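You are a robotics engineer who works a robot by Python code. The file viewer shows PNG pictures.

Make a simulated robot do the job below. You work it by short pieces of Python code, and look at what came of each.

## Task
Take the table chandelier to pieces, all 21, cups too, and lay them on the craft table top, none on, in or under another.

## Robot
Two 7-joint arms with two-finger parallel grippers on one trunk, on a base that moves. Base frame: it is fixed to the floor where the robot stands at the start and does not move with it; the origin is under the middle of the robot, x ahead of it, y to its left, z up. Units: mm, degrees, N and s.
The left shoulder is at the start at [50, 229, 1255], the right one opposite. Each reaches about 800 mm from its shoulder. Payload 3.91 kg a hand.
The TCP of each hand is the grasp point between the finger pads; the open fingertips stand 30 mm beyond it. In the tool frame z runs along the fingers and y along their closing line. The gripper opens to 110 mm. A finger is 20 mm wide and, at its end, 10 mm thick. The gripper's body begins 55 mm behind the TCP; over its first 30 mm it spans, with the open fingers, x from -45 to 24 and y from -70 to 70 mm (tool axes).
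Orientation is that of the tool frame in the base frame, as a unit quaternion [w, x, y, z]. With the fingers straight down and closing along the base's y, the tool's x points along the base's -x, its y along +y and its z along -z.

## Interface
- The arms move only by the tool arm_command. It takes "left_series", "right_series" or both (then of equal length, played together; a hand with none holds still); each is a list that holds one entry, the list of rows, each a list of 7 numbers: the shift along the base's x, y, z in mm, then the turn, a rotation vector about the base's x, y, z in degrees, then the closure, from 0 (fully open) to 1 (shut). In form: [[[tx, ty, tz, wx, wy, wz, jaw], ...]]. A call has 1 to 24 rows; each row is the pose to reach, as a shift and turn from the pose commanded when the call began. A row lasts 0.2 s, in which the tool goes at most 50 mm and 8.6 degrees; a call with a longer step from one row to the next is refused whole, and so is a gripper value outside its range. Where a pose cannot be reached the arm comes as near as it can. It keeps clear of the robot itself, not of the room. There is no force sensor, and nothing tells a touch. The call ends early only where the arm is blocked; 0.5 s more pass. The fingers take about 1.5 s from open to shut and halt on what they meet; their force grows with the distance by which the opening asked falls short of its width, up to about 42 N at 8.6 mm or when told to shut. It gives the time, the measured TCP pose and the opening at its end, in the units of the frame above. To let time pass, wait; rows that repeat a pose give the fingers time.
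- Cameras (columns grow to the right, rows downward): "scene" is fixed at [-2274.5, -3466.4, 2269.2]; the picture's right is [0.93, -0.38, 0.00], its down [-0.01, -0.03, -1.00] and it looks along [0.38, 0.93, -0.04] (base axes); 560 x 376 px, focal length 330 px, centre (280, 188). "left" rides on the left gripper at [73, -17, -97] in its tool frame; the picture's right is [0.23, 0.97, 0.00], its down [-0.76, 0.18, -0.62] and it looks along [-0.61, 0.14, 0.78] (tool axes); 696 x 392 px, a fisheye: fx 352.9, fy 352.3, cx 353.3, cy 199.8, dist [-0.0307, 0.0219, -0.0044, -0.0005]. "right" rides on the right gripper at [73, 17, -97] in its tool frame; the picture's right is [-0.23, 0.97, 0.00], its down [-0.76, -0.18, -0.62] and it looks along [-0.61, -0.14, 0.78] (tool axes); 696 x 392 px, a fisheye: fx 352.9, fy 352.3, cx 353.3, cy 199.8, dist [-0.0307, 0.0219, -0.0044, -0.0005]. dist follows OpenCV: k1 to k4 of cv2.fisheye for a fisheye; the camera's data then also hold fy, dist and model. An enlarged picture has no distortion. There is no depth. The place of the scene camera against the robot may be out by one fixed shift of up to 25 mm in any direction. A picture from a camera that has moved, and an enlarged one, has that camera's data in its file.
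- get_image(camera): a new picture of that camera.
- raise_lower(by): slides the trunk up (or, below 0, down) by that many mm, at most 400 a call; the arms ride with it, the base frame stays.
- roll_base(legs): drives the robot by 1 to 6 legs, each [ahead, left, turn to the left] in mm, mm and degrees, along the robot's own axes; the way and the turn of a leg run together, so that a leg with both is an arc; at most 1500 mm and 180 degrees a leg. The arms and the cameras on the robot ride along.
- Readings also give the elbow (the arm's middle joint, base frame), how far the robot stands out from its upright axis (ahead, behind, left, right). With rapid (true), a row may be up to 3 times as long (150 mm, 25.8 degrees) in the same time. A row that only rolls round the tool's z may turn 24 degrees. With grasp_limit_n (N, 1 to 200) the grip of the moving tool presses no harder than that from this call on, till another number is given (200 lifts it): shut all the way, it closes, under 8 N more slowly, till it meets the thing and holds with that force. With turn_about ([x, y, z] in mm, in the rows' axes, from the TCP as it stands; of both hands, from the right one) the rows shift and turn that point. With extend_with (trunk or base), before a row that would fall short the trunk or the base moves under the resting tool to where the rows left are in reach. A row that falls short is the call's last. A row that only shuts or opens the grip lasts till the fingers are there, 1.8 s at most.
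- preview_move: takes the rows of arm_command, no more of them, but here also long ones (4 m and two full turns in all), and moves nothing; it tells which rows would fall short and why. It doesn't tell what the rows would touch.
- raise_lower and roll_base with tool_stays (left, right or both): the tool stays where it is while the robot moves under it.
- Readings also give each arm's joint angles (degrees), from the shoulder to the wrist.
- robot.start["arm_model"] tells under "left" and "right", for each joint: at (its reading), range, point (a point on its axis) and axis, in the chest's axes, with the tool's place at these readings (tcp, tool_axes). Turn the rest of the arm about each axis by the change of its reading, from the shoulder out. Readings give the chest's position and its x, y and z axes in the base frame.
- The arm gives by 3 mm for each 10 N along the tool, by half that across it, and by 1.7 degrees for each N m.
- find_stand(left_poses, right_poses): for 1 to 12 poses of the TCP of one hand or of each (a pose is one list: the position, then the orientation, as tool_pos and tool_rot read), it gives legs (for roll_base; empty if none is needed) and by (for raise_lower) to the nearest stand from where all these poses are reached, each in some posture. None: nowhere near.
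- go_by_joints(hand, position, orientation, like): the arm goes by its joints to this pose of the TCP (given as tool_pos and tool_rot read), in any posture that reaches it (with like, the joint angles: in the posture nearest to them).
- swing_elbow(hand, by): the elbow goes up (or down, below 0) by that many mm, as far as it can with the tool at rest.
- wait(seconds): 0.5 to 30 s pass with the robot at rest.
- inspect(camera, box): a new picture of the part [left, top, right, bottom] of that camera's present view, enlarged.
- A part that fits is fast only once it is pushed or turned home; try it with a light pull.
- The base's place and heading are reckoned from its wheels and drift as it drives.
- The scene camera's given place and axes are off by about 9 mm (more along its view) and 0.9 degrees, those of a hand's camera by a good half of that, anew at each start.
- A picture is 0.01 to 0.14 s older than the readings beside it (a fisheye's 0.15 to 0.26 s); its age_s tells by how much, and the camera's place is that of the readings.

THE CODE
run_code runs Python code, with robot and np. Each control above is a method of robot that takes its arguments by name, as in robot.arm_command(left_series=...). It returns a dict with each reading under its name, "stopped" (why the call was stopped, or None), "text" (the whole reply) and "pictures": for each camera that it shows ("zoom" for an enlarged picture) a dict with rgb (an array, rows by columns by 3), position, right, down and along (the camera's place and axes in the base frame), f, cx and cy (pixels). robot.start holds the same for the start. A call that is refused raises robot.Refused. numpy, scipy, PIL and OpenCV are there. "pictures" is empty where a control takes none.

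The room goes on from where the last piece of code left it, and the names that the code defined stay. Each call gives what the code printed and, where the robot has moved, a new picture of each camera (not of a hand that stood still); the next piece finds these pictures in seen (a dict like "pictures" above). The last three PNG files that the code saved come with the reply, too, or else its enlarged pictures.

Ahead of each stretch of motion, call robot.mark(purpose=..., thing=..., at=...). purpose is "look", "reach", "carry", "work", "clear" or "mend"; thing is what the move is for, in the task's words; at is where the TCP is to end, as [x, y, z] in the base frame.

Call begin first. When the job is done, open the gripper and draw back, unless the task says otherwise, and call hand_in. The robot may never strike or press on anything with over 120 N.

Request:
begin()

```text
The code runs in /workdir/runs/start0.
time: 0.0
left_tool_pos: [328.4, 128.7, 1243.0]
left_tool_rot: [0.001, 0.0, 1.0, 0.0]
left_width: 110.2
left_joint angles: [111.5, 40.1, -77.3, 118.7, 118.0, -104.2, 84.1]
left_elbow: [281.2, 413.5, 1351.5]
right_tool_pos: [271.8, -94.3, 1273.3]
right_tool_rot: [0.0, -0.001, 1.0, 0.0]
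right_width: 110.1
right_joint angles: [102.5, 27.6, -57.1, 121.5, -57.6, 115.0, -75.4]
right_elbow: [323.1, -357.3, 1327.6]
trunk travel left (down, up): [-475.0, 28.0]
robot x, y, heading: [0.4, 2.0, -0.0]
stands out: [390.0, 295.0, 478.0, 426.0]
chest position: [-0.2, 0.4, 1256.0]
chest axes: [[1.0, 0.0, 0.0], [0.0, 1.0, 0.0], [0.0, 0.0, 1.0]]
at 0 s; pictures: scene, right, left
```

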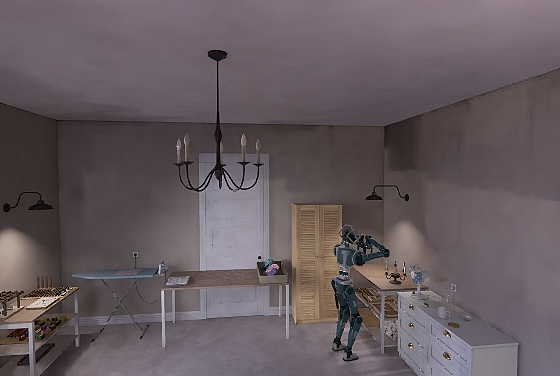

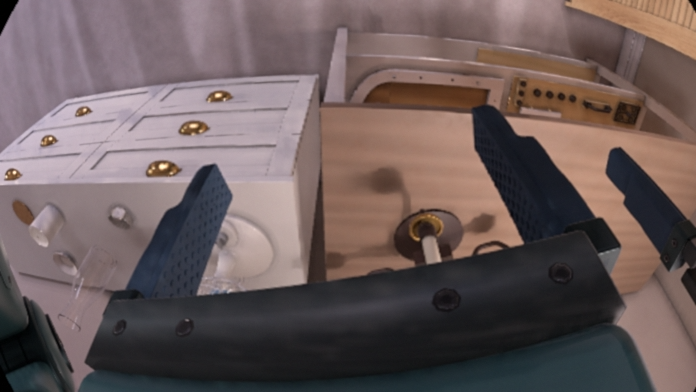

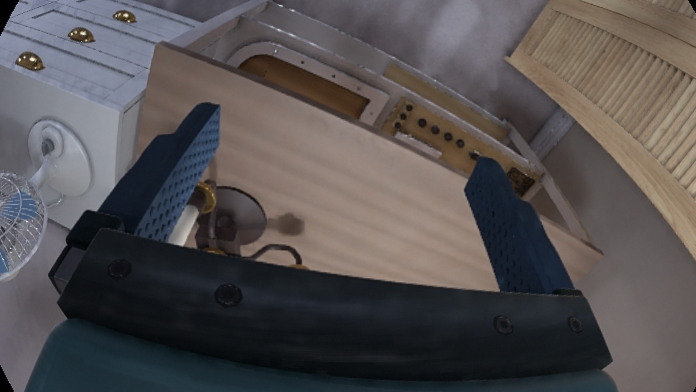

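```python
import json
print({k:(v if k not in('pictures','arm_model','text') else None) for k,v in robot.start.items()})
print(json.dumps(robot.start['arm_model'],default=str))
for k,p in robot.start['pictures'].items(): print(k,{a:b for a,b in p.items() if a!='rgb'})
r=robot.inspect(camera='scene',box=[340,240,450,320])
r=robot.inspect(camera='scene',box=[375,252,420,292])
```

```text
{'stopped': None, 'text': None, 'time': 0.0, 'left_tool_pos': [328.4, 128.7, 1243.0], 'left_tool_rot': [0.001, 0.0, 1.0, 0.0], 'left_width': 110.2, 'left_joint angles': [111.5, 40.1, -77.3, 118.7, 118.0, -104.2, 84.1], 'left_elbow': [281.2, 413.5, 1351.5], 'right_tool_pos': [271.8, -94.3, 1273.3], 'right_tool_rot': [0.0, -0.001, 1.0, 0.0], 'right_width': 110.1, 'right_joint angles': [102.5, 27.6, -57.1, 121.5, -57.6, 115.0, -75.4], 'right_elbow': [323.1, -357.3, 1327.6], 'trunk travel left (down, up)': [-475.0, 28.0], 'robot x, y, heading': [0.4, 2.0, -0.0], 'stands out': [390.0, 295.0, 478.0, 426.0], 'chest position': [-0.2, 0.4, 1256.0], 'chest axes': [[1.0, 0.0, 0.0], [0.0, 1.0, 0.0], [0.0, 0.0, 1.0]], 'pictures': None, 'arm_model': None}
{"left": {"at": [111.47, 40.09, -77.31, 118.72, 117.99, -104.22, 84.09], "range": [[-66.0, 170.0], [-23.0, 147.0], [-147.0, 147.0], [2.0, 144.0], [-164.0, 164.0], [-115.0, 115.0], [-172.0, 172.0]], "point": [[50.0, 164.6, 0.0], [50.0, 229.0, 0.0], [116.2, 288.9, 26.0], [280.8, 413.7, 95.5], [307.7, 325.3, 128.2], [328.1, 128.6, 178.5], [328.1, 128.6, 123.5]], "axis": [[0.0, -1.0, 0.0], [-0.366, 0.0, 0.9306], [-0.712, -0.6439, -0.28], [0.4887, -0.1681, -0.8561], [-0.1, 0.964, -0.2464], [-0.9947, -0.1031, 0.0005], [0.0004, 0.0008, 1.0]], "slides": [false, false, false, false, false, false, false], "tcp": [328.1, 128.5, -11.5], "tool_axes": [[-1.0, -0.0001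, 0.0004], [-0.0001, 1.0, -0.0008], [-0.0004, -0.0008, -1.0]]}, "right": {"at": [102.48, 27.61, -57.08, 121.54, -57.62, 115.05, -75.38], "range": [[-66.0, 170.0], [-23.0, 147.0], [-147.0, 147.0], [2.0, 144.0], [-164.0, 164.0], [-115.0, 115.0], [-172.0, 172.0]], "point": [[50.0, -164.6, 0.0], [50.0, -229.0, 0.0], [130.5, -272.1, 17.8], [323.4, -357.8, 71.6], [319.0, -273.8, 122.0], [272.3, -95.0, 208.5], [272.3, -95.0, 153.5]], "axis": [[0.0, -1.0, 0.0], [0.2161, 0.0, -0.9764], [0.8652, -0.4635, 0.1915], [-0.4273, -0.4816, 0.7652], [-0.2288, 0.8764, 0.4238], [-0.9675, -0.2528, 0.0005], [-0.0006, 0.0003, -1.0]], "slides": [false, false, false, false, false, false, false], "tcp": [272.2, -95.0, 18.5], "tool_axes": [[-1.0, -0.0004, 0.0006], [-0.0004, 1.0, 0.0003], [-0.0006, 0.0003, -1.0]]}}
scene {'position': array([-2274.5, -3466.4,  2269.2]), 'right': array([ 0.9262, -0.377 ,  0.    ]), 'down': array([-0.0133, -0.0327, -0.9994]), 'along': array([ 0.3768,  0.9256, -0.0353]), 'f': 329.8, 'cx': 280.0, 'cy': 188.0, 'age_s': 0.062}
right {'position': array([ 199.3,  -76.7, 1371. ]), 'right': array([0.2274, 0.9738, 0.0011]), 'down': array([ 0.7622, -0.1786,  0.6221]), 'along': array([ 0.606 , -0.1406, -0.7829]), 'f': 352.9, 'cx': 353.3, 'cy': 199.8, 'fy': 352.3, 'dist': array([-0.0307,  0.0219, -0.0044, -0.0005]), 'model': 'fisheye', 'age_s': 0.223}
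left {'position': array([ 253.5,  111.6, 1340.8]), 'right': array([-0.2267,  0.9739, -0.0014]), 'down': array([0.7618, 0.1783, 0.6228]), 'along': array([ 0.6068,  0.1401, -0.7823]), 'f': 352.9, 'cx': 353.3, 'cy': 199.8, 'fy': 352.3, 'dist': array([-0.0307,  0.0219, -0.0044, -0.0005]), 'model': 'fisheye', 'age_s': 0.221}
at 0 s; pictures: 002_zoom.png, 003_zoom.png
```

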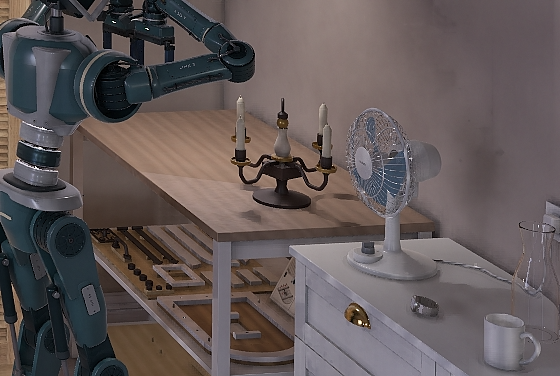

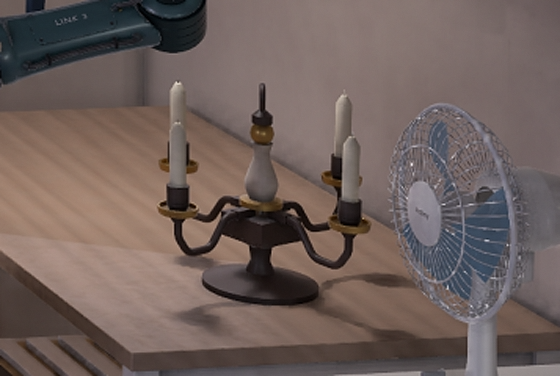

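```python
from PIL import Image
import cv2
def save(p,name,scale=1):
    im=Image.fromarray(np.asarray(p['rgb']).astype(np.uint8))
    if scale!=1: im=im.resize((int(im.width*scale),int(im.height*scale)),Image.LANCZOS)
    im.save(name)
Z={}
r=robot.inspect(camera='scene',box=[384,258,409,286]); Z['s1']=r['pictures']['zoom']; save(Z['s1'],'a.png',2)
print({a:b for a,b in Z['s1'].items() if a!='rgb'},Z['s1']['rgb'].shape)
r=robot.inspect(camera='left',box=[140,160,340,290]); Z['l1']=r['pictures']['zoom']; save(Z['l1'],'b.png',1.5)
r=robot.inspect(camera='right',box=[340,160,540,290]); Z['r1']=r['pictures']['zoom']; save(Z['r1'],'c.png',1.5)
print({a:b for a,b in Z['r1'].items() if a!='rgb'},Z['r1']['rgb'].shape)
print(r['text'])
```

```text
{'position': array([-2274.5, -3466.4,  2269.2]), 'right': array([ 0.9262, -0.377 ,  0.    ]), 'down': array([-0.0133, -0.0327, -0.9994]), 'along': array([ 0.3768,  0.9256, -0.0353]), 'f': 4428.4, 'cx': -1284.4, 'cy': -940.0, 'age_s': 0.062} (376, 560, 3)
{'position': array([ 199.3,  -76.7, 1371. ]), 'right': array([0.2274, 0.9738, 0.0011]), 'down': array([ 0.7622, -0.1786,  0.6221]), 'along': array([ 0.606 , -0.1406, -0.7829]), 'f': 1079.6, 'cx': 41.3, 'cy': 257.7, 'age_s': 0.223} (696, 696, 3)
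3.06 times; it has an f, cx and cy of its own
at 0 s; pictures: a.png, b.png, c.png
```

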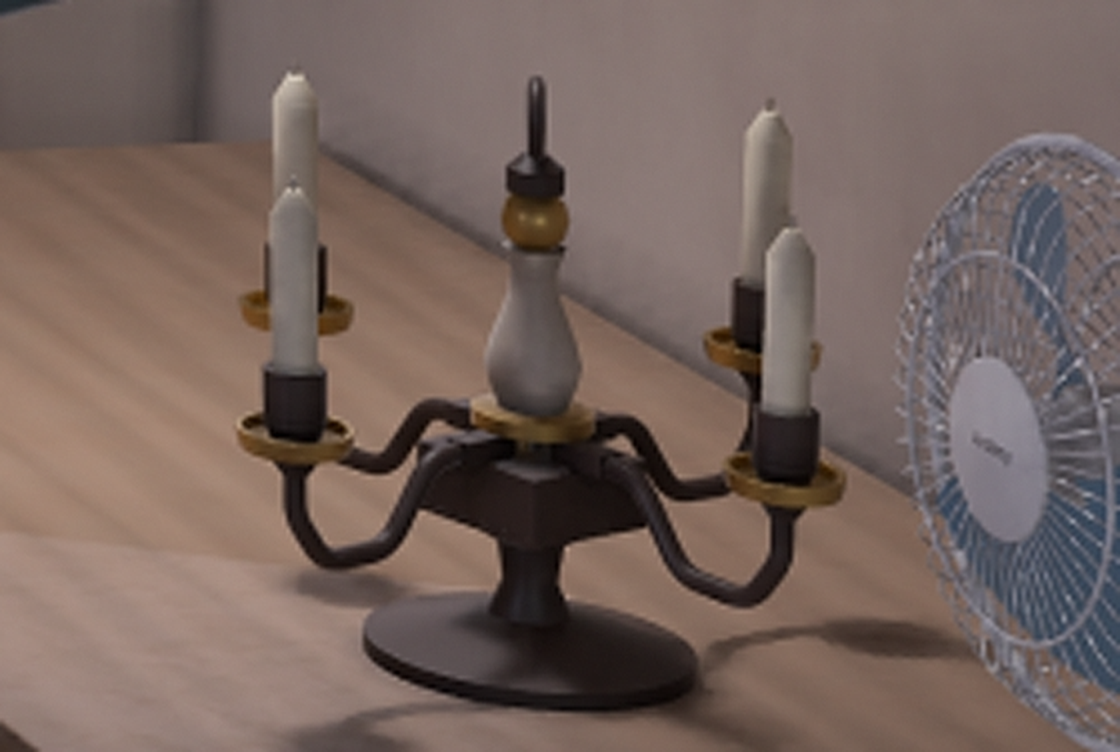

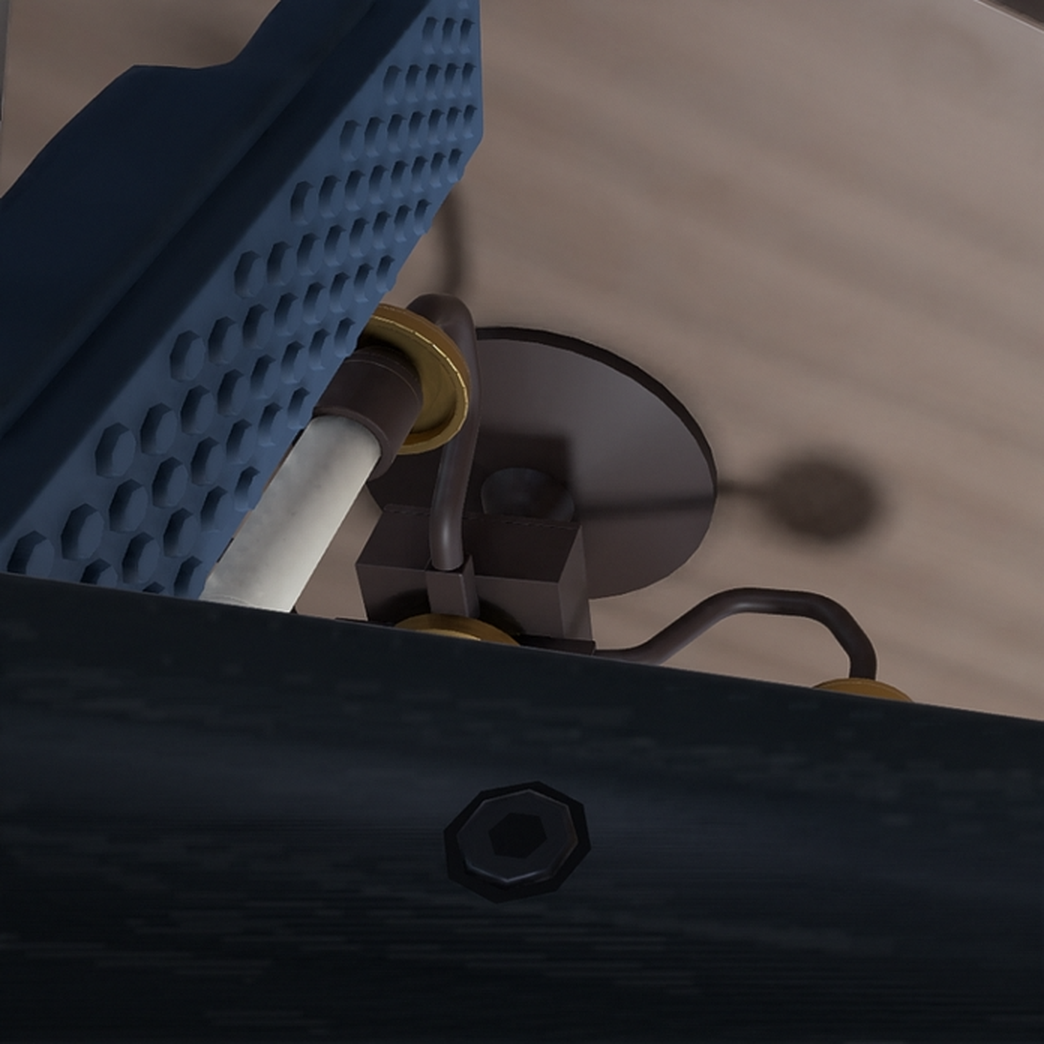

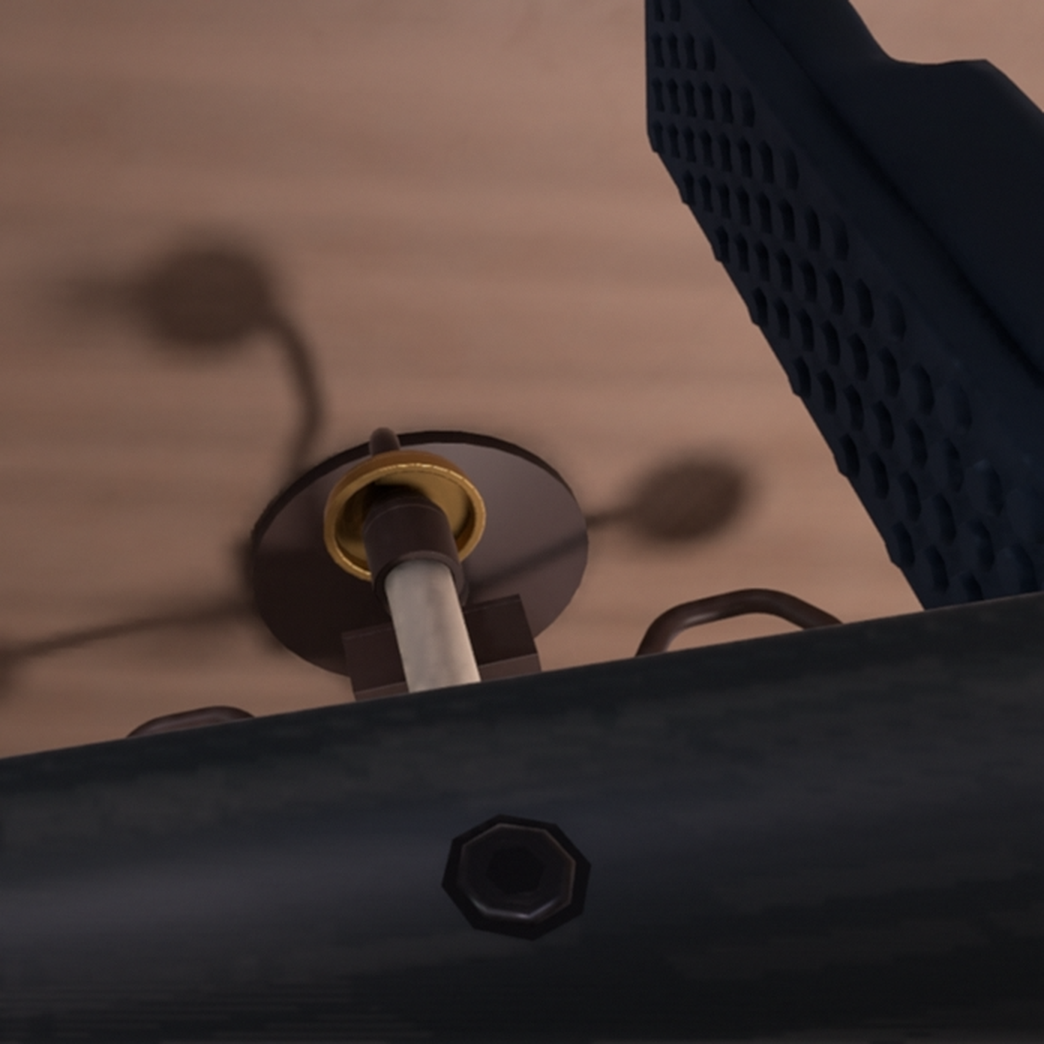

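```python
from scipy.spatial.transform import Rotation as Rot
from scipy.optimize import least_squares
np.set_printoptions(precision=1,suppress=True,linewidth=150)
def ray(p,u,v):
    if p.get('model')=='fisheye':
        K=np.array([[p['f'],0,p['cx']],[0,p['fy'],p['cy']],[0,0,1.]])
        xd=(u-p['cx'])/p['f']; yd=(v-p['cy'])/p['fy']; rd=np.hypot(xd,yd); k=p['dist']
        th=rd
        for _ in range(20):
            th=rd/(1+k[0]*th**2+k[1]*th**4+k[2]*th**6+k[3]*th**8)
        d=np.array([np.sin(th)*xd/max(rd,1e-9),np.sin(th)*yd/max(rd,1e-9),np.cos(th)])
    else:
        d=np.array([(u-p['cx'])/p['f'],(v-p['cy'])/p.get('fy',p['f']),1.])
    w=d[0]*np.array(p['right'])+d[1]*np.array(p['down'])+d[2]*np.array(p['along'])
    return np.array(p['position'],float),w/np.linalg.norm(w)
def proj(p,X):
    X=np.atleast_2d(np.array(X,float))-np.array(p['position'])
    x=X@np.array(p['right']);y=X@np.array(p['down']);z=X@np.array(p['along'])
    if p.get('model')=='fisheye':
        r=np.hypot(x,y); th=np.arctan2(r,z);k=p['dist']
        td=th*(1+k[0]*th**2+k[1]*th**4+k[2]*th**6+k[3]*th**8)
        return np.c_[p['cx']+p['f']*td*x/np.maximum(r,1e-9),p['cy']+p['fy']*td*y/np.maximum(r,1e-9)]
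    return np.c_[p['cx']+p['f']*x/z,p['cy']+p.get('fy',p['f'])*y/z]
def tri(*obs):
    A=np.zeros((3,3));b=np.zeros(3);R=[]
    for p,u,v in obs:
        o,d=ray(p,u,v);M=np.eye(3)-np.outer(d,d);A+=M;b+=M@o;R.append((o,M))
    X=np.linalg.solve(A,b)
    return X,[round(float(np.linalg.norm(M@(X-o))),1) for o,M in R]
def onz(p,u,v,z):
    o,d=ray(p,u,v);return o+d*(z-o[2])/d[2]
S0=robot.start['pictures']
# dish of near arm; foot centre
print('table corner near right',tri((S0['left'],157,42),(S0['right'],320,107)))
print('dish shadow',tri((Z['l1'],820/1.5,498/1.5),(Z['r1'],688/1.5,497/1.5)))
print('hub bottom corner',tri((Z['l1'],581/1.5,523/1.5),(Z['r1'],520/1.5,595/1.5)))
print('hub top corner',tri((Z['l1'],557/1.5,582/1.5),(Z['r1'],539/1.5,654/1.5)))
print('cup top',tri((Z['l1'],343/1.5,440/1.5),(Z['r1'],420/1.5,580/1.5)))
print('cup top',tri((Z['l1'],343/1.5,440/1.5),(Z['r1'],420/1.5,580/1.5),(Z['s1'],295/2,370/2)))
print('cup top',tri((Z['l1'],343/1.5,440/1.5),(Z['r1'],420/1.5,580/1.5),(Z['s1'],295/2,245/2)))
save(S0['left'],'a.png',2);save(S0['right'],'b.png',2)
r=robot.inspect(camera='scene',box=[340,250,430,310]); Z['s0']=r['pictures']['zoom']; save(Z['s0'],'c.png',2)
```

```text
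table corner near right (array([ 418.5, -185.9,  809. ]), [3.5, 3.5])
dish shadow (array([760.9,  92.4, 810.9]), [2.1, 2.1])
hub bottom corner (array([728.4,   0.8, 883.9]), [2.6, 2.6])
hub top corner (array([726.6,   0.8, 919.1]), [2.4, 2.4])
cup top (array([606.4, -47.3, 982.6]), [1.9, 1.9])
cup top (array([ 597.1,  -47.4, 1009.1]), [15.8, 11.1, 25.6])
cup top (array([ 575.4,  -45.5, 1049.7]), [33.0, 26.2, 54.2])
at 0 s; pictures: a.png, b.png, c.png
```

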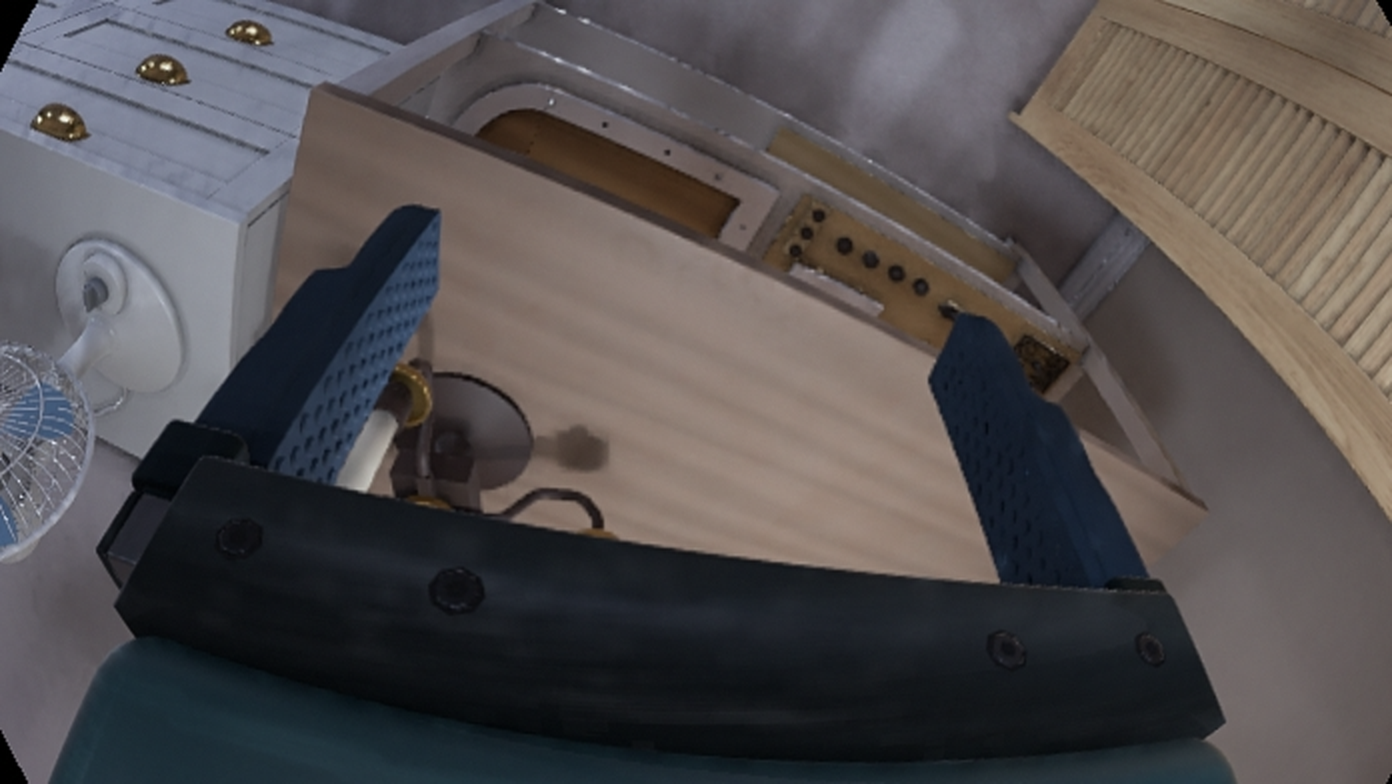

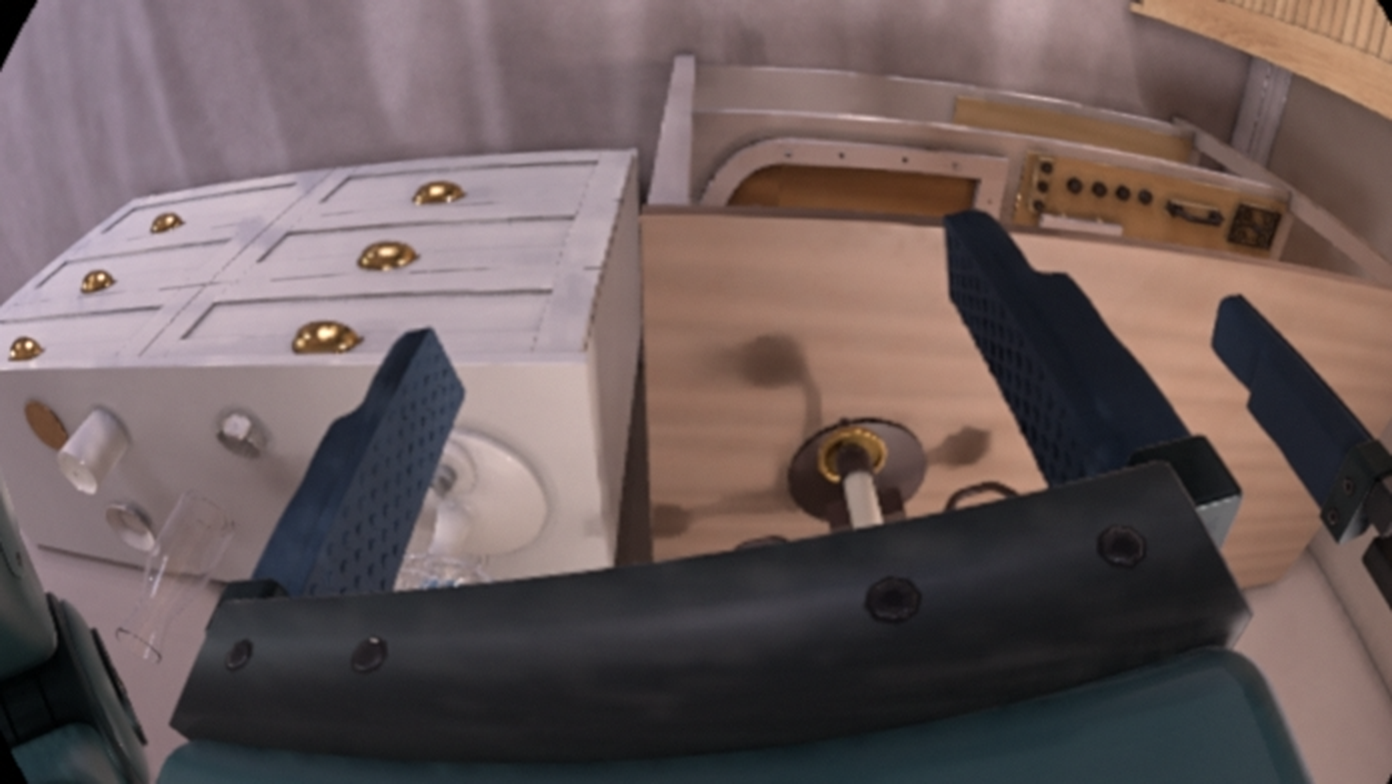

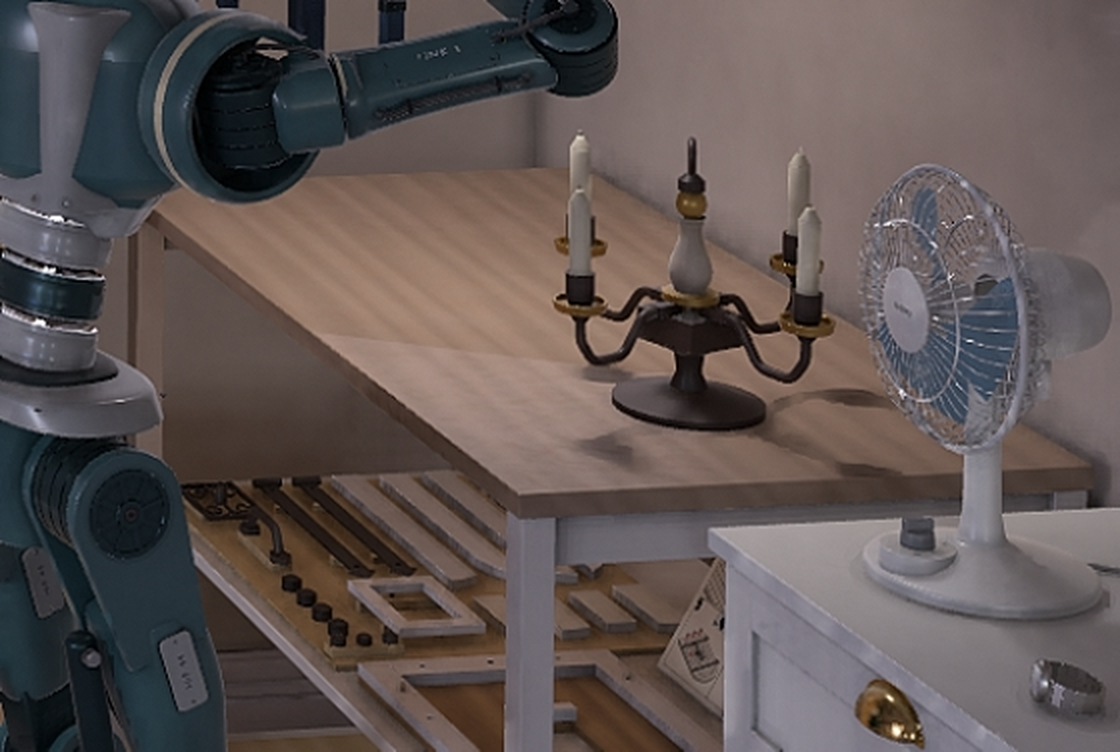

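```python
print('near left corner',onz(S0['left'],1207/2,512/2,810))
print('near right',onz(S0['left'],312/2,90/2,810),onz(S0['right'],641/2,215/2,810))
print('right edge',onz(S0['right'],654/2,560/2,810))
print('far left?',onz(S0['right'],1275/2,582/2,810))
print('front edge',onz(S0['right'],1380/2,287/2,810),onz(S0['left'],700/2,243/2,810))
for nm,pts in (('l1',[(718,490),(600,348),(500,327),(690,560),(600,598),(368,485)]),('r1',[(250,550),(588,545),(440,431),(530,462),(290,480),(340,677),(540,632)])):
    P=np.array([onz(Z[nm],u/1.5,v/1.5,817) for u,v in pts])
    s=least_squares(lambda c:np.hypot(P[:,0]-c[0],P[:,1]-c[1])-c[2],[760,0,70]);print(nm,s.x,s.fun)
K=[(np.array([418.5,-186,810]),Z['s0'],521/2,494/2),(np.array([606.4,-47.3,982.6]),Z['s1'],295/2,370/2)]
def corr(p,w):
    R=Rot.from_rotvec(np.radians(w)).as_matrix();q=dict(p)
    for k in('right','down','along'):q[k]=R@np.array(p[k])
    return q
for X,p,u,v in K: print(proj(p,X)-[u,v],p['f'])
```

```text
near left corner [702.3 943.1 810. ]
near right [ 420.1 -185.7  810. ] [ 422.8 -186.2  810. ]
right edge [ 872.4 -301.9  810. ]
far left? [1322.2  787.8  810. ]
front edge [651.2 726.1 810. ] [504.5 163.6 810. ]
l1 [765.4 -33.7  81.9] [-1.2  0.7  0.2 -0.1  1.2 -0.8]
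r1 [773.8 -37.5  82.5] [-2.9 -0.1  2.3 -2.7  2.1  0.7  0.6]
[[-4.8 26.4]] 2051.9
[[-10.   45.8]] 4428.4
at 0 s; pictures: none, as the robot has not moved
```

```python
K=[(np.array([420,-186,810]),Z['s0'],521/2,494/2),(np.array([606.4,-47.3,982.6]),Z['s1'],295/2,370/2),(np.array([768,-36,817]),Z['s1'],530/2,645/2)]
def res(w):
    return np.r_[np.concatenate([(proj(corr(p,w),X)[0]-[u,v])/p['f']*4600 for X,p,u,v in K]),np.array(w)*3]
s=least_squares(res,[0,0,0]);W=s.x;print(W.round(3).tolist(),s.fun)
s1=corr(Z['s1'],W);s0=corr(Z['s0'],W)
for nm,(u,v) in dict(nr=(521,494),fr=(1092,465),fl=(572,168),nl=(150,205)).items(): print(nm,onz(s0,u/2,v/2,810))
C=np.array([768,-36.])
def onaxis(p,u,v,c):
    o,d=ray(p,u,v);t=((c-o[:2])@d[:2])/(d[:2]@d[:2]);return o+t*d
for nm,(u,v) in dict(looptop=(537,76),nuttop=(537,155),nutbot=(536,190),ballc=(535,220),vasetop=(535,247),vasebelly=(533,365),disc=(533,412),hubtop=(533,455)).items(): print(nm,onaxis(s1,u/2,v/2,C))
for nm,(u,v) in dict(A=(295,370),B=(295,245),C=(763,282),D=(787,413)).items(): print(nm,onz(s1,u/2,v/2,983))
print(onaxis(s1,293/2,188/2,np.array([606,-47.])),onaxis(s1,295/2,432/2,np.array([606,-47.])),onaxis(s1,295/2,470/2,np.array([606,-47.])))
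print('mm/px', np.linalg.norm(np.array([768,-36,950])-s1['position'])/s1['f']/2)
```

```text
[-0.667, 0.144, 0.189] [-1.7  4.2 -1.1 -5.5  2.7  1.2 -2.   0.4  0.6]
nr [ 428.4 -178.2  810. ]
fr [1029.7 -326.3  810. ]
fl [1278.2  767.1  810. ]
nl [671.4 825.3 810. ]
looptop [ 765.1  -33.4 1102.6]
nuttop [ 765.6  -33.8 1063.2]
nutbot [ 765.5  -33.7 1045.7]
ballc [ 765.3  -33.6 1030.6]
vasetop [ 765.5  -33.8 1017.2]
vasebelly [765.6 -33.8 958.1]
disc [765.9 -34.1 934.6]
hubtop [766.1 -34.4 913.1]
A [594.9 -63.  983. ]
B [737.3 107.6 983. ]
C [912.1 -30.9 983. ]
D [ 767.3 -204.4  983. ]
[ 605.5  -46.6 1066.7] [607.7 -48.5 946.9] [608.  -48.7 928.2]
mm/px 0.5387093339780068
at 0 s; pictures: none, as the robot has not moved
```

```python
from PIL import ImageDraw
def overlay(p,pts=[],lines=[],name='a.png',scale=2):
    im=Image.fromarray(np.asarray(p['rgb']).astype(np.uint8)); im=im.resize((int(im.width*scale),int(im.height*scale)),Image.LANCZOS)
    d=ImageDraw.Draw(im)
    for X in pts:
        u,v=proj(p,X)[0]*scale; d.line([u-5,v,u+5,v],fill=(0,255,0)); d.line([u,v-5,u,v+5],fill=(0,255,0))
    for L in lines:
        L=np.array(L,float)
        P=np.concatenate([np.linspace(a,b,6) for a,b in zip(L[:-1],L[1:])])
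        d.line([tuple(x) for x in proj(p,P)*scale],fill=(255,0,0))
    im.save(name)
r=robot.inspect(camera='scene',box=[300,215,440,370]); z=corr(r['pictures']['zoom'],W)
overlay(z,pts=[[x,-100,h] for x in (0,100,200) for h in (0,480,800)]+[[271.8,-94.3,1273.3],[323,-357,1327],[50,-229,1255]],name='a.png',scale=2.5)
print('fan base',tri((S0['left'],120/2,315/2),(S0['right'],478/2,492/2)))
print('fan knob',tri((S0['left'],95/2,290/2),(S0['right'],447/2,478/2),(s0,918/2,530/2)))
print('fan centre',tri((S0['left'],5/2,420/2),(s0,935/2,305/2)))
print('dresser corner',tri((S0['left'],245/2,222/2),(S0['right'],585/2,360/2),(s0,710/2,532/2)))
print(robot.find_stand(left_poses=[[930,-25,1040,0,0,1,0],[650,400,850,0,0,1,0]],right_poses=[[779,-198,1040,0,0,1,0]]))
```

```text
fan base (array([ 676.2, -450.9,  840.8]), [3.3, 3.3])
fan knob (array([ 647.5, -479. ,  844.4]), [4.9, 2.7, 3.5])
fan centre (array([ 672.1, -463.9, 1044.6]), [14.6, 14.6])
dresser corner (array([ 570.7, -287.3,  787.8]), [4.1, 3.2, 1.6])
{'stopped': None, 'text': 'legs: None\nby: None', 'legs': None, 'by': None, 'pictures': {}}
at 0 s; pictures: scene, a.png
```

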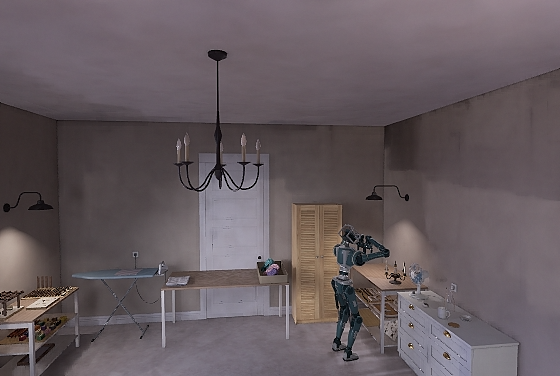

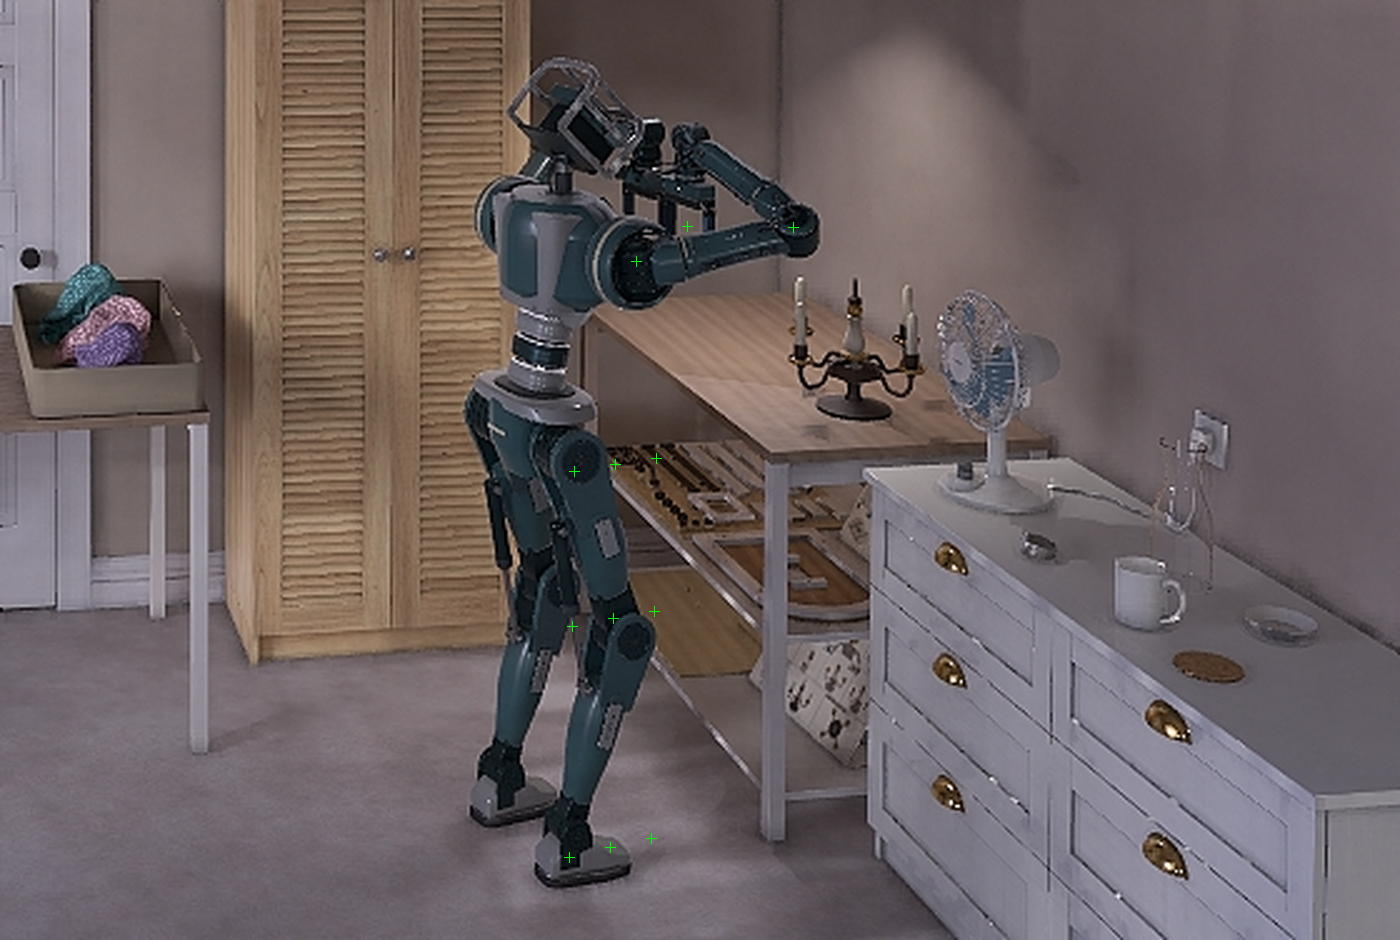

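```python
r=robot.inspect(camera='scene',box=[380,312,404,345]); save(r['pictures']['zoom'],'a.png',2.5)
r=robot.inspect(camera='scene',box=[388,258,404,275]); save(r['pictures']['zoom'],'b.png',2);print(r['text'])
```

```text
16.00 times; it has an f, cx and cy of its own
at 0 s; pictures: a.png, b.png
```

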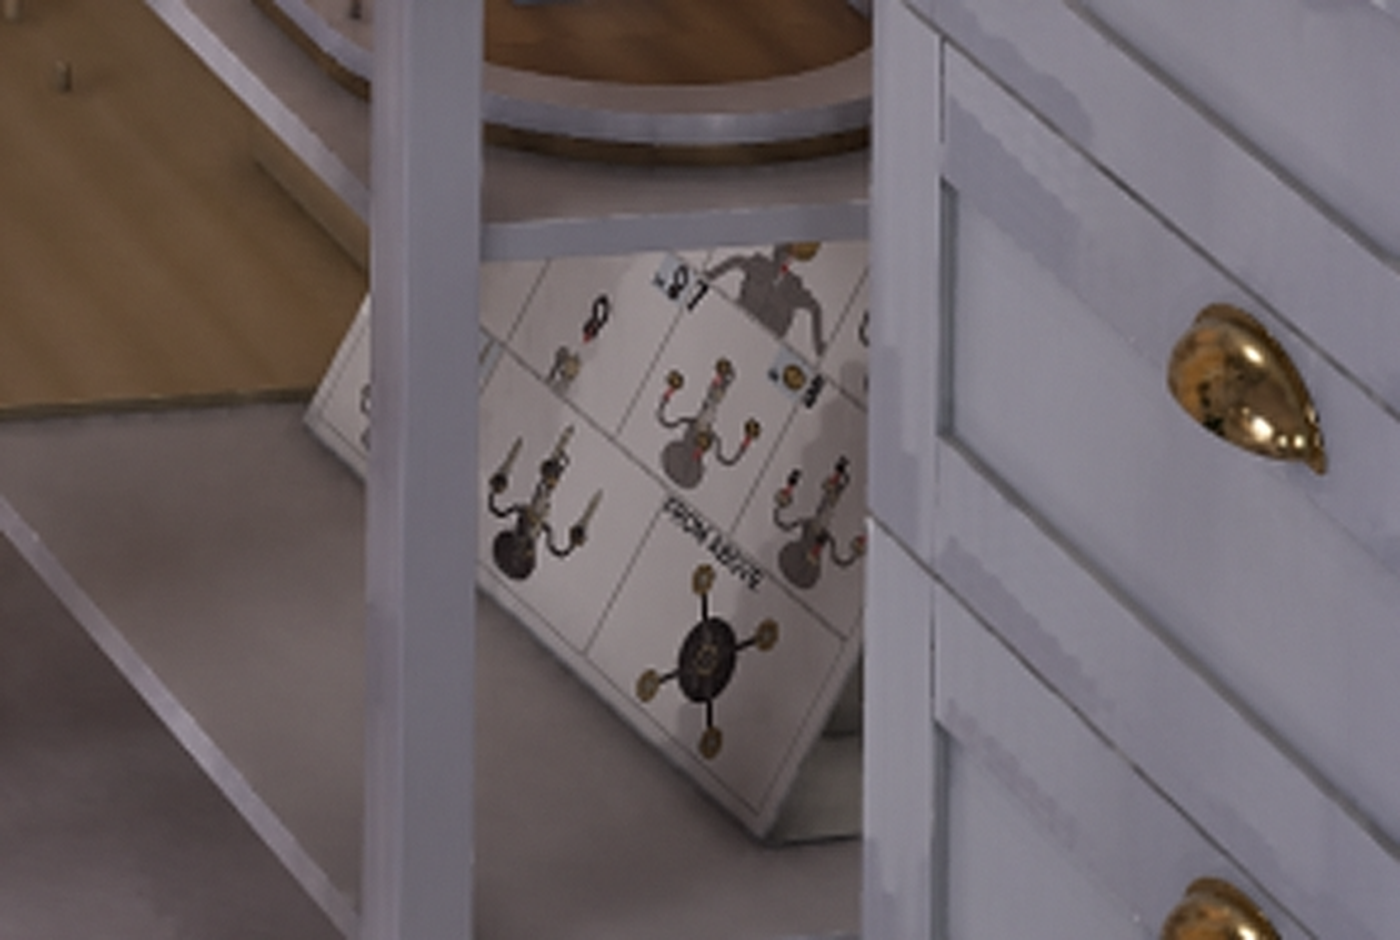

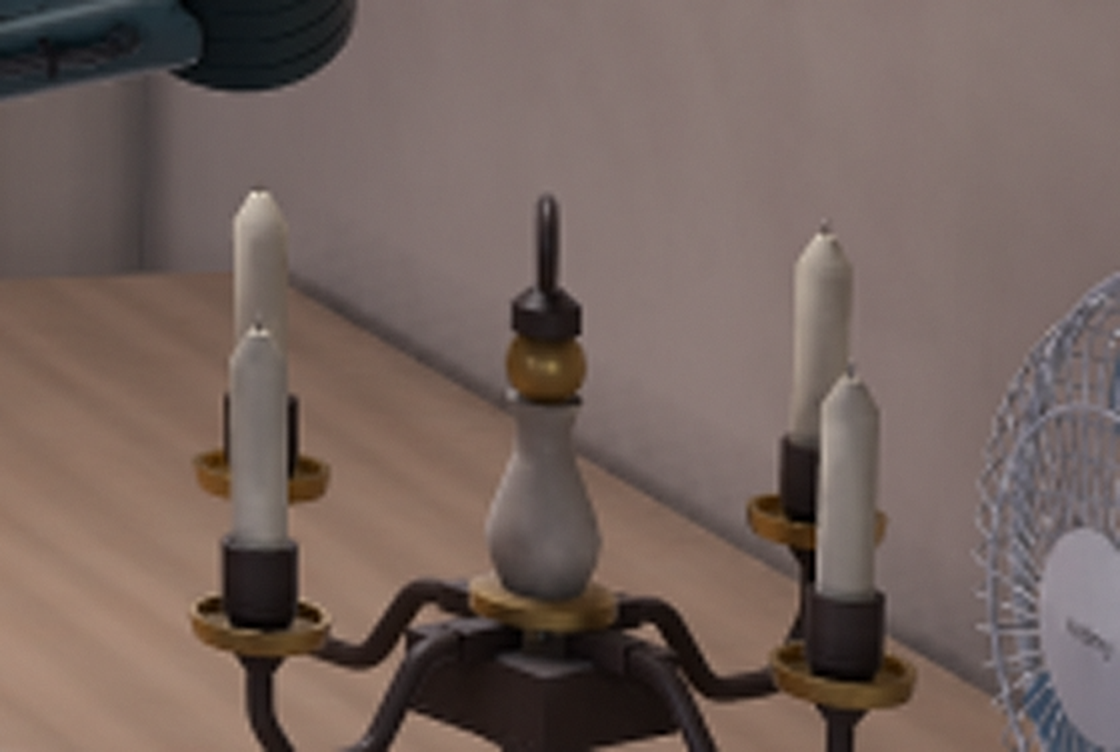

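```python
AM=robot.start['arm_model']
def fk(h,q):
    m=AM[h];R=np.eye(3);t=np.zeros(3);P=[]
    for i in range(7):
        a=np.array(m['axis'][i]);a=a/np.linalg.norm(a);p=np.array(m['point'][i])
        P.append(R@p+t)
        Ri=Rot.from_rotvec(a*np.radians(q[i]-m['at'][i])).as_matrix()
        t=R@(p-Ri@p)+t;R=R@Ri
    return R@np.array(m['tcp'])+t,R@np.array(m['tool_axes']).T,np.array(P)
# table frame (n into the table, u to the left)
HT=-14.0;T0=np.array([421.,-186.]);RT=Rot.from_euler('z',HT,degrees=True).as_matrix()
def B(n,u,z): return RT@np.array([n,u,0.])+np.array([T0[0],T0[1],z])
def T(X): return RT.T@(np.array(X,float)-np.array([T0[0],T0[1],0]))
def ori(head,tilt,roll=0):
    # camera on top/far side; head in the table frame; tilt from straight down
    return (Rot.from_euler('z',HT+head,degrees=True)*Rot.from_euler('y',-tilt,degrees=True)*Rot.from_euler('x',180,degrees=True)*Rot.from_euler('z',roll,degrees=True))
def quat(R): x,y,z,w=R.as_quat();return [w,x,y,z]
def rq(q): return Rot.from_quat([q[1],q[2],q[3],q[0]])
def ik(h,X,R,chest,heading,q0,wq=0.02):
    Rc=Rot.from_euler('z',heading,degrees=True).as_matrix()
    x=Rc.T@(np.array(X)-chest);Rt=Rc.T@R.as_matrix();rg=np.array(AM[h]['range'])
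    def f(q):
        p,Rr,_=fk(h,q)
        return np.r_[p-x,np.degrees(Rot.from_matrix(Rr@Rt.T).as_rotvec())*4,wq*(q-np.array(q0))]
    s=least_squares(f,np.clip(q0,rg[:,0]+2.1,rg[:,1]-2.1),bounds=(rg[:,0]+2,rg[:,1]-2))
    return s.x,np.linalg.norm(s.fun[:6]),(Rc@fk(h,s.x)[2].T).T+chest
for h in('left','right'):
    print(h,fk(h,[0,0,0,0,0,0,0]),fk(h,[0,0,0,90,0,0,0])[:2])
ch=B(-250,350,1256);print(ch)
for h,n,u,z,hd,tl in [('left',250,383,1040,-20,30),('left',454,279,1040,-30,35),('left',454,279,960,-30,35),('left',300,229,1080,-30,35),('left',300,700,835,10,35),('left',80,600,835,0,30),('right',146,179,1040,0,30),('right',350,75,960,0,30),('right',60,60,835,0,30)]:
    for q0 in ([60,30,-50,80,0,0,0],[60,30,-50,80,-60,60,0],[60,30,-50,80,120,-60,0],[60,30,-50,80,120,-60,160]):
        q,e,P=ik(h,B(n,u,z),ori(hd,tl),ch,HT,q0)
        print(h,n,u,z,q,round(e,1),T(P[3]))
```

```text
left (array([  50.,  229., -800.]), array([[-1.,  0., -0.],
       [ 0.,  1., -0.],
       [ 0., -0., -1.]]), array([[  50. ,  164.6,    0. ],
       [  50. ,  229. ,    0. ],
       [  50. ,  229. ,  -93. ],
       [  70. ,  229. , -310. ],
       [  50. ,  229. , -406. ],
       [  50. ,  229. , -610. ],
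       [  50. ,  229. , -665. ]])) (array([ 560. ,  229.1, -329.9]), array([[-0., -0.,  1.],
       [ 0.,  1.,  0.],
       [-1.,  0., -0.]]))
right (array([  49.8, -229. , -800. ]), array([[-1.,  0., -0.],
       [ 0.,  1.,  0.],
       [ 0.,  0., -1.]]), array([[  50. , -164.6,    0. ],
       [  50. , -229. ,    0. ],
       [  50. , -229. ,  -93. ],
       [  69.9, -229. , -309.9],
       [  49.8, -229. , -405.9],
       [  49.8, -229. , -610. ],
       [  49.8, -229. , -665. ]])) (array([ 560. , -229. , -330.1]), array([[-0., -0.,  1.],
       [ 0.,  1.,  0.],
       [-1.,  0., -0.]]))
[ 263.1  214.1 1256. ]
left 250 383 1040 [  86.6   27.5  -95.5  105.9 -122.    69.7   65.2] 0.0 [  83.6  704.3 1237.3]
left 250 383 1040 [  65.9   25.3  -71.4  105.9 -133.4   85.    53.2] 0.0 [  65.9  694.4 1144.2]
left 250 383 1040 [ 23.8 -21.  -18.4 106.7 162.  104.5  -5.3] 22.4 [ -66.8  462.  1000.9]
left 250 383 1040 [  25.   -21.   -13.5  106.6  -11.4 -105.3  170. ] 10.1 [ -60.6  463.6 1003.5]
left 454 279 1040 [  85.7  -20.1 -116.6    7.8  -63.6   47.4   -3.6] 2.3 [  83.4  455.5 1225.5]
left 454 279 1040 [ 83.4 -19.7 -84.9   7.9 -96.4  49.6  -3. ] 2.3 [  83.4  455.7 1225. ]
left 454 279 1040 [  86.3  -21.  -145.     5.9  150.   -46.6  170. ] 9.4 [  83.6  457.2 1221.3]
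left 454 279 1040 [ 82.5 -21.  -54.5   4.   58.1 -50.3 170. ] 10.1 [  82.7  452.7 1230.4]
left 454 279 960 [  77.4  -19.8 -118.5    7.5  -65.4   38.6   -3.8] 13.8 [  76.8  457.5 1184.6]
left 454 279 960 [ 75.3 -19.3 -86.5   7.5 -98.5  40.8  -3.3] 13.8 [  76.8  457.5 1184.5]
left 454 279 960 [  77.7  -21.  -145.     5.1  146.4  -38.2  170. ] 15.3 [  75.3  457.2 1179.4]
left 454 279 960 [ 71.9 -21.  -23.3   7.4  22.5 -43.8 170. ] 15.2 [  78.1  460.5 1184.3]
left 300 229 1080 [  85.3    1.7  -87.6   77.    58.7  -67.2 -129.7] 0.0 [ 109.5  568.3 1231.3]
left 300 229 1080 [  79.1    1.   -79.3   77.  -127.9   72.5   46.3] 0.0 [ 105.4  564.8 1200.8]
left 300 229 1080 [ 33.  -21.  -38.1  89.  162.   86.   13.4] 76.4 [ -31.6  456.4 1025.5]
left 300 229 1080 [ 40.8 -21.  -22.5  82.7   5.7 -89.5 170. ] 59.4 [   1.2  460.8 1051. ]
left 300 700 835 [  78.    48.3 -124.4   82.6   33.4  -32.6  -89.4] 0.0 [  11.6  799.3 1199.5]
left 300 700 835 [  30.2   46.3  -49.1   82.6 -151.7   50.7   47.5] 0.0 [ -75.6  792.7 1068. ]
left 300 700 835 [  65.4   51.9 -104.3   82.6   34.1  -37.8 -102.6] 0.0 [ -14.4  811.1 1165.6]
left 300 700 835 [ 17.1  -0.1  19.   82.6   0.1 -64.1 170. ] 0.0 [-91.  585.  965.2]
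left 80 600 835 [  49.7   63.9 -106.   125.1    6.2  -59.8  -86.1] 0.0 [ -86.2  848.9 1152.4]
left 80 600 835 [  -2.2   57.3  -40.6  124.3 -162.    62.5   56.9] 21.0 [-191.7  832.8 1077. ]
left 80 600 835 [  45.7   64.3 -101.3  125.1    6.3  -60.   -88.3] 0.0 [ -94.   849.9 1146.9]
left 80 600 835 [  74.5   57.6 -145.   123.9  162.    56.4  126.1] 42.6 [ -34.8  834.4 1193. ]
right 146 179 1040 [ 82.1  53.5 -94.  136.7  49.3 -83.7 -93.7] 0.0 [  -1.6 -116.2 1227.2]
right 146 179 1040 [  49.7   48.5  -59.2  136.6 -138.8   99.    71.3] 0.0 [ -26.9  -99.7 1122.6]
right 146 179 1040 [ 79.4  53.6 -91.  136.7  48.8 -85.  -94.8] 0.0 [  -3.3 -116.5 1218.7]
right 146 179 1040 [ 115.2   60.1 -145.   113.5  133.8  -14.2  170. ] 175.2 [ -44.1 -141.9 1311.3]
right 350 75 960 [  72.6   47.4  -88.1   85.3 -123.2   56.1   47.7] 0.0 [  14.6  -93.5 1189.6]
right 350 75 960 [  56.7   44.6  -63.8   85.3 -131.6   65.4   39.6] 0.0 [  -0.1  -83.8 1135.2]
right 350 75 960 [  77.2   47.3  -95.    85.3   59.   -53.4 -130.2] 0.0 [  18.9  -93.2 1204.6]
right 350 75 960 [ 32.6  -1.6  10.2  85.3  -2.  -87.6 170. ] 0.0 [ -16.4  126.1 1005.5]
right 60 60 835 [  41.7   72.6 -100.   126.4    2.7  -53.4  -88.6] 0.0 [-128.6 -169.  1170.6]
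right 60 60 835 [ -31.1   25.5    1.9  125.9 -162.    63.4   13.6] 10.4 [-327.1  -12.9 1006.3]
right 60 60 835 [ 36.4  72.8 -94.  126.4   3.1 -53.5 -90.7] 0.0 [-135.6 -169.3 1166.2]
right 60 60 835 [  74.5   65.9 -145.   125.1  162.    52.6  120.7] 29.4 [ -72.6 -157.4 1203.7]
at 0 s; pictures: none, as the robot has not moved
```

```python
robot.mark(purpose='reach',thing='table chandelier',at=[610,210,1243])
r=robot.roll_base(legs=[[239,192,-14]])
print(r['text']);ST=r
print(T(r['chest position']))
```

```text
time: 6.5
left_tool_pos: [541.8, 191.1, 1243.0]
left_tool_rot: [0.0, 0.096, 0.995, 0.0]
left_width: 110.2
left_joint angles: [111.5, 40.1, -77.3, 118.7, 118.0, -104.2, 84.1]
left_elbow: [548.3, 480.1, 1352.3]
right_tool_pos: [444.9, -16.4, 1273.1]
right_tool_rot: [0.0, 0.096, 0.995, 0.0]
right_width: 110.1
right_joint angles: [102.5, 27.6, -57.1, 121.5, -57.6, 115.0, -75.4]
right_elbow: [441.3, -283.2, 1326.6]
trunk travel left (down, up): [-475.0, 28.0]
robot x, y, heading: [197.0, 129.8, -10.8]
stands out: [390.0, 295.0, 478.0, 426.0]
chest position: [195.1, 128.2, 1254.4]
chest axes: [[0.9814, -0.1917, 0.0], [0.1917, 0.9814, 0.0], [0.0, 0.0, 1.0]]
stopped in leg 1: the robot was blocked (the scanner: something stands in the base's way); the commanded pose is now the measured one
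[-295.2  250.2 1254.4]
at 6 s; pictures: scene, right, left
```

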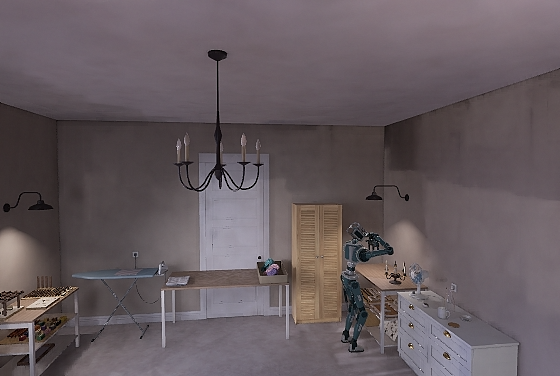

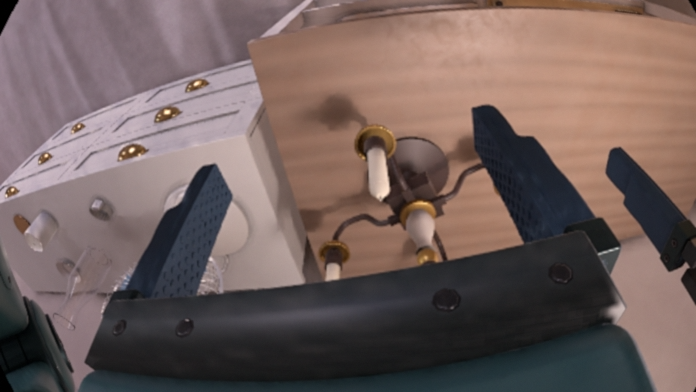

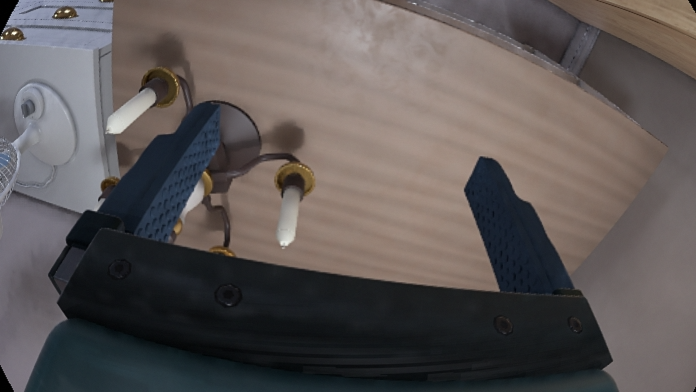

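```python
S1=dict(seen)
r=robot.inspect(camera='scene',box=[0,240,300,376]); save(r['pictures']['zoom'],'a.png',2)
r=robot.inspect(camera='left',box=[90,50,330,290]); Z['l2']=r['pictures']['zoom']; save(Z['l2'],'b.png',1.5)
r=robot.inspect(camera='right',box=[300,90,510,300]); Z['r2']=r['pictures']['zoom']; save(Z['r2'],'c.png',1.5)
```

```text
at 6 s; pictures: a.png, b.png, c.png
```

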